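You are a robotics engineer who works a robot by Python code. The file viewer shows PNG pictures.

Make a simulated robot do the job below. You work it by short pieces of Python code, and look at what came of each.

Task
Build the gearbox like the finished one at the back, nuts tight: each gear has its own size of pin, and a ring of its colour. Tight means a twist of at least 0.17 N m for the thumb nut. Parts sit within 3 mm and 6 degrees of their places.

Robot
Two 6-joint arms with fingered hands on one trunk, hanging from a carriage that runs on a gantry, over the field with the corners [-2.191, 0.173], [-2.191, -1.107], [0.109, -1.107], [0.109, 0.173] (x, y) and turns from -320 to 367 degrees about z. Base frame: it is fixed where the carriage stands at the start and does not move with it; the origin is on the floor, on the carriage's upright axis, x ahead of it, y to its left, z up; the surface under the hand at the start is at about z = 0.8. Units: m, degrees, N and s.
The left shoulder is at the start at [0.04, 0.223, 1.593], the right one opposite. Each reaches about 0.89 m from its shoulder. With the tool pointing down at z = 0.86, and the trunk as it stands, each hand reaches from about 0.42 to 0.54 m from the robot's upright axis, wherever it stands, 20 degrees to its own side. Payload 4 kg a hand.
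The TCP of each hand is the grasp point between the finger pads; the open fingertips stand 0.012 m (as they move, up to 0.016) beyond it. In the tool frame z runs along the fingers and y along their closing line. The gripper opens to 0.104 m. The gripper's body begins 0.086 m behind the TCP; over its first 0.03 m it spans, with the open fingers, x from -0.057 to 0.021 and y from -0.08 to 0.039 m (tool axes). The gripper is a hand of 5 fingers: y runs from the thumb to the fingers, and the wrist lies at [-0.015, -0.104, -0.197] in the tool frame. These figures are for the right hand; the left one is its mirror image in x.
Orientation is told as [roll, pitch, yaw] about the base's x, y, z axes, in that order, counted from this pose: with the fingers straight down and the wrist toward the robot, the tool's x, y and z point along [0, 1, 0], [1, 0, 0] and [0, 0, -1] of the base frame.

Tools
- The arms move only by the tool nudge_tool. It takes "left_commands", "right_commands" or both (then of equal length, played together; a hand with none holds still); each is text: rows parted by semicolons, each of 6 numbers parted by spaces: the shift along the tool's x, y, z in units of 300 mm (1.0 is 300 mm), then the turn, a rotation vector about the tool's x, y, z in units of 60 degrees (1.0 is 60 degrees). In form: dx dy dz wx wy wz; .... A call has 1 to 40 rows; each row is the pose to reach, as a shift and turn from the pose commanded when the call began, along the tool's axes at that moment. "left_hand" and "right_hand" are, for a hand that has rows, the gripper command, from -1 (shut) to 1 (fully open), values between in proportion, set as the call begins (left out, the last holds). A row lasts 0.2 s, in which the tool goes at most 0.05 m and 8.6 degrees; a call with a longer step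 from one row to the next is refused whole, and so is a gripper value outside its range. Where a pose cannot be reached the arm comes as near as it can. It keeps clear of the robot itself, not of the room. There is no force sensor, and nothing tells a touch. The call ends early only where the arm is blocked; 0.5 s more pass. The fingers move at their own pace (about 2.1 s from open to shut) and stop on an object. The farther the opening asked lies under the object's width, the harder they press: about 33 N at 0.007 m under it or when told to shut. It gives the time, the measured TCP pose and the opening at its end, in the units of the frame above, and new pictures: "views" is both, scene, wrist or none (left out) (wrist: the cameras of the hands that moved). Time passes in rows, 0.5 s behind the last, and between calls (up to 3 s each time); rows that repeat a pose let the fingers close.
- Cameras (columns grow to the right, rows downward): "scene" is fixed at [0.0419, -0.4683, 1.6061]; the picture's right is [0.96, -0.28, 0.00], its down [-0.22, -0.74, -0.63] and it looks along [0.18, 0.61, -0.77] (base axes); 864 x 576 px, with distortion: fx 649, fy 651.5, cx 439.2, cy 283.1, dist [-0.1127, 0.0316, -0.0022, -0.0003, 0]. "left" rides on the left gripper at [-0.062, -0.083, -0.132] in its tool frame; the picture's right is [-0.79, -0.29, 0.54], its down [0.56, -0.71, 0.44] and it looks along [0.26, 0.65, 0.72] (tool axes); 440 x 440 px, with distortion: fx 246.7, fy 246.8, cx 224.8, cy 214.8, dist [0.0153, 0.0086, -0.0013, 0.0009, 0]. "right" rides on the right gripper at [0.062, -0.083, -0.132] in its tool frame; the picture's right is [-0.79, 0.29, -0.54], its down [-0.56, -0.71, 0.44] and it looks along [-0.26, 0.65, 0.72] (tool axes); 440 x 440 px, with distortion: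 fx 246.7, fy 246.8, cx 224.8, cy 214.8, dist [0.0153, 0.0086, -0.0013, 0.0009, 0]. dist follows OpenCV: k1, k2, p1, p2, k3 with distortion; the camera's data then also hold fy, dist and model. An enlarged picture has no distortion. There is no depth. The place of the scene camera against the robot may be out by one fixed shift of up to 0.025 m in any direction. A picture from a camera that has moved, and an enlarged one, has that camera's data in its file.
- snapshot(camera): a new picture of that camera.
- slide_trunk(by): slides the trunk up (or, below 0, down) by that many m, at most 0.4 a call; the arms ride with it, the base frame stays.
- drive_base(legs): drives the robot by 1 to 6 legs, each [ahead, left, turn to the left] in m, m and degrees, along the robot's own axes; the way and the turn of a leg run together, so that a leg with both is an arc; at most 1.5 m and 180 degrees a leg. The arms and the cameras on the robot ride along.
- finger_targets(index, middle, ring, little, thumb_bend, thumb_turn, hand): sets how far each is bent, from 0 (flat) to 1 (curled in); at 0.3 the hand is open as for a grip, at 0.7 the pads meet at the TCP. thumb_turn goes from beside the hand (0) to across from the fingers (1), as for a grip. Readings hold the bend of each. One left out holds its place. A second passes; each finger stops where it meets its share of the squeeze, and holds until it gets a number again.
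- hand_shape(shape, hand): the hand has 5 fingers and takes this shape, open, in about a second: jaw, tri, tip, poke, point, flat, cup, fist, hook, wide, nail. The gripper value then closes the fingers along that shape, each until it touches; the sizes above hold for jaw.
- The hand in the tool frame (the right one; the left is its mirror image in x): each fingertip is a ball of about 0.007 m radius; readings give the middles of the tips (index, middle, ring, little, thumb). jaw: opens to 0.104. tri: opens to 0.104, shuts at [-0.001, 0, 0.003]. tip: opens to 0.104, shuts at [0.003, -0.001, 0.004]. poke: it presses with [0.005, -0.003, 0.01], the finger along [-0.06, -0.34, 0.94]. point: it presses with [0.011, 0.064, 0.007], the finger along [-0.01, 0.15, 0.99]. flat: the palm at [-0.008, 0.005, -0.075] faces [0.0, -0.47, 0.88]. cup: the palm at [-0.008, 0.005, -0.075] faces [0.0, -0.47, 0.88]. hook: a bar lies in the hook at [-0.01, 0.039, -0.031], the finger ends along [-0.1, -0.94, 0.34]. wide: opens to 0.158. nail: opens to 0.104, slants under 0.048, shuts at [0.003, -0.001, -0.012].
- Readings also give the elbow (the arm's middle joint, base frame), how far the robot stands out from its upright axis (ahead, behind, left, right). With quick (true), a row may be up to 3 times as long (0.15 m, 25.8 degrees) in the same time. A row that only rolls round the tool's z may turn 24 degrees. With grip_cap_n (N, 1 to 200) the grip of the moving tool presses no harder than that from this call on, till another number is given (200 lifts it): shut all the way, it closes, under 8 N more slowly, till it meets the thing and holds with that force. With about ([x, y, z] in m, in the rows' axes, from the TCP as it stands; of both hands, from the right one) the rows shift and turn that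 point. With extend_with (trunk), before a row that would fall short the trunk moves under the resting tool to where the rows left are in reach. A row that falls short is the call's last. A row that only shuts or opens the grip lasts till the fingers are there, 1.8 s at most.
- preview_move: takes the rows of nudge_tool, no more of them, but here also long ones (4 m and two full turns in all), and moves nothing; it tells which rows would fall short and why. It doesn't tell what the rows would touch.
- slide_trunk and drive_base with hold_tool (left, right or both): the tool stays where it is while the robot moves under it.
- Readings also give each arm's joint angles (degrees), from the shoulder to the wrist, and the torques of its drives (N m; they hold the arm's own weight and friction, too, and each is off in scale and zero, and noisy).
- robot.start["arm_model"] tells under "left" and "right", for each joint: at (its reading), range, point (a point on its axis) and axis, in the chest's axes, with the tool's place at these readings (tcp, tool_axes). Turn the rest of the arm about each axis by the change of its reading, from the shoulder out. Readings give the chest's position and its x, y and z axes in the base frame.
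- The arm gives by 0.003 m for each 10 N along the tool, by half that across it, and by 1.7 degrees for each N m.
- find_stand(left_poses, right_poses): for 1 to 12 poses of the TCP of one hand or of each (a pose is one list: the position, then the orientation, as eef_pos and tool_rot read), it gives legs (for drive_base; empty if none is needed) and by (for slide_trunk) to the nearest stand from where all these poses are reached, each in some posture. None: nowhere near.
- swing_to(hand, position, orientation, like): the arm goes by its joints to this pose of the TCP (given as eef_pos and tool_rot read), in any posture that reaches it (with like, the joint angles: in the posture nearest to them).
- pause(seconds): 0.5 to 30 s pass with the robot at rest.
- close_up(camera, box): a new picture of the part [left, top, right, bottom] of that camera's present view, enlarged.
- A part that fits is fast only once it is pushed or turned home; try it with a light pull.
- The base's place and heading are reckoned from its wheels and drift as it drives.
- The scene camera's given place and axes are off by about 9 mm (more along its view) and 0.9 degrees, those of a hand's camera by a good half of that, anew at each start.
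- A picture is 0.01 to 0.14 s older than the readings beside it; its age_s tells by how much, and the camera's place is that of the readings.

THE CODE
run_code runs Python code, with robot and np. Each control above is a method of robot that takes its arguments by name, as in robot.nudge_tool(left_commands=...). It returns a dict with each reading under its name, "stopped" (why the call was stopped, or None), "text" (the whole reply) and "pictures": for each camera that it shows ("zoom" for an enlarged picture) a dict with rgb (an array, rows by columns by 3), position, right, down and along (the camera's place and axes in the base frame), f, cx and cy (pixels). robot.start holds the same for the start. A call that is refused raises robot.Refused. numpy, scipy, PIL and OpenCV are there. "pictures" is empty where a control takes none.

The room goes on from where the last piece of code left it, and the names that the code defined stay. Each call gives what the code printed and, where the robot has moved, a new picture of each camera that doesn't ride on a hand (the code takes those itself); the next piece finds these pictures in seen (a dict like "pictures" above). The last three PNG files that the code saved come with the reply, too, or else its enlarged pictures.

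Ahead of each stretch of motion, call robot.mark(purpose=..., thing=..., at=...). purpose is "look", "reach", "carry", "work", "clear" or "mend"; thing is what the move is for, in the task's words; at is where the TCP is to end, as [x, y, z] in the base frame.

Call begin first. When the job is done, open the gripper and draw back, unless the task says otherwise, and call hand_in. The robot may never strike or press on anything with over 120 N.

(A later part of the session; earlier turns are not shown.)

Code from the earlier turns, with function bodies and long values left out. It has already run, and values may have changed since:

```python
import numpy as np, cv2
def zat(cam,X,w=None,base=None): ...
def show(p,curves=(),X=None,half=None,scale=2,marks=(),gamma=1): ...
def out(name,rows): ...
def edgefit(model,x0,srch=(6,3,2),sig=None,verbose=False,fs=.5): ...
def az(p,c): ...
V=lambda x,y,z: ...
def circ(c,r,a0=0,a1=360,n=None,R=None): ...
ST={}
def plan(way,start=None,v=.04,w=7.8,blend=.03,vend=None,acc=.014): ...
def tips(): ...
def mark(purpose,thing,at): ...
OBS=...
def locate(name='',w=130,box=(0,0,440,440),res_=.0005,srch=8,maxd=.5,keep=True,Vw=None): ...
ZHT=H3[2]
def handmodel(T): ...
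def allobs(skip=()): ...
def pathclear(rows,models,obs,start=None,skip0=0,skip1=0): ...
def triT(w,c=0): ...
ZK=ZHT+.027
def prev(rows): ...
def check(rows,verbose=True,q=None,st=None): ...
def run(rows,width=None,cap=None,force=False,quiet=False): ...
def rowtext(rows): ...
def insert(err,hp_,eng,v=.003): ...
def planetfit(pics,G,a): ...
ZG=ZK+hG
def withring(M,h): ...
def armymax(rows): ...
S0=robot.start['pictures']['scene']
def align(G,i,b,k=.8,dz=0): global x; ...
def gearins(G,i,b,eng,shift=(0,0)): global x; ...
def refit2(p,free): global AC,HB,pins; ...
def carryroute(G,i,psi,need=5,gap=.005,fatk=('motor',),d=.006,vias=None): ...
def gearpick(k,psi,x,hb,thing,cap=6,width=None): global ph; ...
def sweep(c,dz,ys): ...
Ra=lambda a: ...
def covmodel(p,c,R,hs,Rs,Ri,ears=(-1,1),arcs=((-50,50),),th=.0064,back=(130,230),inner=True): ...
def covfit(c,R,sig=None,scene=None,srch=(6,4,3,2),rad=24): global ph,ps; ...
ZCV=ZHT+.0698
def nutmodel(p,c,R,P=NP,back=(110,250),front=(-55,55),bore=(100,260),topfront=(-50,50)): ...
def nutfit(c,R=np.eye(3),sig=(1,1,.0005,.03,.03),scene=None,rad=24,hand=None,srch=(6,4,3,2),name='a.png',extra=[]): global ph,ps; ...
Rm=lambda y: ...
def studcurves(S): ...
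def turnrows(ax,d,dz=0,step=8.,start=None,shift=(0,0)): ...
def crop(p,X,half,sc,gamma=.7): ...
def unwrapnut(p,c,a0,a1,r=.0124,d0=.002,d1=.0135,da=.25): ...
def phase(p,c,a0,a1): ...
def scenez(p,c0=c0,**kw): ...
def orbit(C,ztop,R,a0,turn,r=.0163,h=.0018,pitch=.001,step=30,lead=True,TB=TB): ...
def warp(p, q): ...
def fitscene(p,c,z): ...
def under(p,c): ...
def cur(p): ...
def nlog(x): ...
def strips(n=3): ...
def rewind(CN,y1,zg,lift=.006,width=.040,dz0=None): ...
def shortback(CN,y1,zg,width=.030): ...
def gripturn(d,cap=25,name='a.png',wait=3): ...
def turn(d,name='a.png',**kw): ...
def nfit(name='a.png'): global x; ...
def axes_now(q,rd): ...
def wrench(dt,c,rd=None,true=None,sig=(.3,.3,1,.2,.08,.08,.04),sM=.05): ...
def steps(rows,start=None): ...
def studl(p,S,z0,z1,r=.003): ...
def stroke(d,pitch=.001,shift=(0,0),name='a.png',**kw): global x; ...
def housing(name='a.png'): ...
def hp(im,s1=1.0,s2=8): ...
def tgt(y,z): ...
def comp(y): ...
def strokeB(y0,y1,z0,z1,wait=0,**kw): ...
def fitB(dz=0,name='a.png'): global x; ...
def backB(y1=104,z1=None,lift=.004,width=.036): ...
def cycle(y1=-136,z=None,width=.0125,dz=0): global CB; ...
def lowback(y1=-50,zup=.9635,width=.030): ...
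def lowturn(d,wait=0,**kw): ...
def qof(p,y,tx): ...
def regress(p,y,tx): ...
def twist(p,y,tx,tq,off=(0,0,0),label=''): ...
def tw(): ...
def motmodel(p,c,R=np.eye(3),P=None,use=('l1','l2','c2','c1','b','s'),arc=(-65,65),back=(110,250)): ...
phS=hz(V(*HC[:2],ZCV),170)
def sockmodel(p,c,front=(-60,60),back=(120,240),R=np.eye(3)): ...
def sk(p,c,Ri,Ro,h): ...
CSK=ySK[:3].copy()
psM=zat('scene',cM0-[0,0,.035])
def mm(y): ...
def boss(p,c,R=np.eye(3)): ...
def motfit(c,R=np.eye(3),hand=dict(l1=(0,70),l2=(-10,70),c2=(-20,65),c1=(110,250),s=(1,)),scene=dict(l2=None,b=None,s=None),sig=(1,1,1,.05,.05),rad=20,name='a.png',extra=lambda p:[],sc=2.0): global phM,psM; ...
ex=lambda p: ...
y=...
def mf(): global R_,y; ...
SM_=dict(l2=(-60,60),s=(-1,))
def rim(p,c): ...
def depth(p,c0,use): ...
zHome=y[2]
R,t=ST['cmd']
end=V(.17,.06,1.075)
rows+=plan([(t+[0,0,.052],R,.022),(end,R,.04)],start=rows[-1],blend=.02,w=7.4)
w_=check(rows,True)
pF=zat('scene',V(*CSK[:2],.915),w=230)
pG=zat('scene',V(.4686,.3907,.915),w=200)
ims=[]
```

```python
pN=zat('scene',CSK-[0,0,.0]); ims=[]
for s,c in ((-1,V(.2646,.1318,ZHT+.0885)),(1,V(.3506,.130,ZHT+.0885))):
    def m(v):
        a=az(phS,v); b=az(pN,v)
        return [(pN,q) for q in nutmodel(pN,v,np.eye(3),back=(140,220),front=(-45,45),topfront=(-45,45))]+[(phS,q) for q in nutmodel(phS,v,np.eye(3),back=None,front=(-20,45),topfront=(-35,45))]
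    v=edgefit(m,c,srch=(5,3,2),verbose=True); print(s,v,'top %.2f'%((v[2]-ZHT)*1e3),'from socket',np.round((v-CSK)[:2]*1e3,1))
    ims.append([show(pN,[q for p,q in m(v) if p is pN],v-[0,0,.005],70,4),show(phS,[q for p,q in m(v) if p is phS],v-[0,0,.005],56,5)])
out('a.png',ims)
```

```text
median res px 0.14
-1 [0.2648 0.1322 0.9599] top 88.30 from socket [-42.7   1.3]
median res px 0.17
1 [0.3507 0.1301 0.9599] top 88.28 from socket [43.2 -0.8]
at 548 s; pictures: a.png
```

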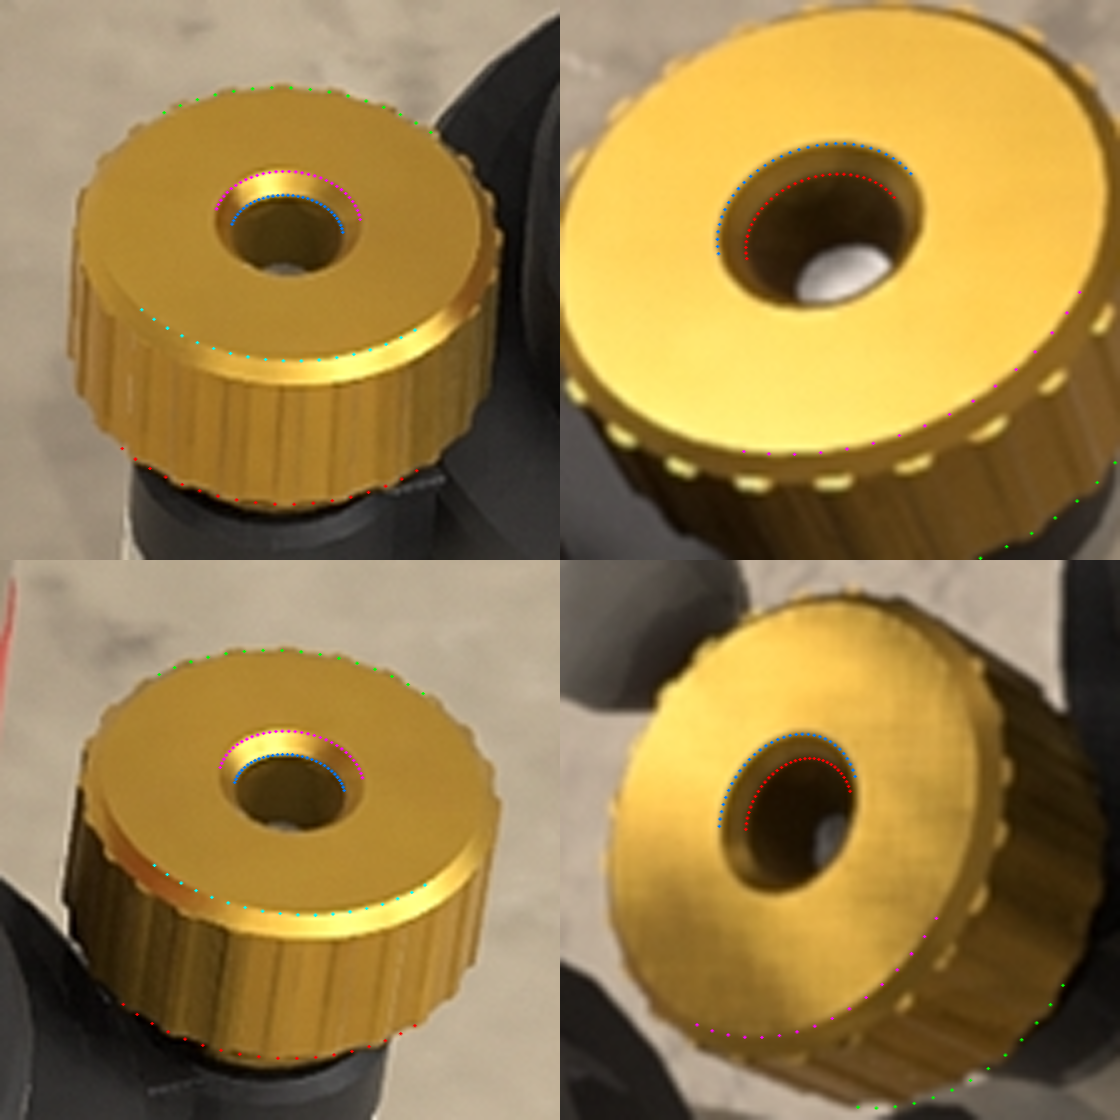

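Request:
hand_in()

```text
Handed in.
```

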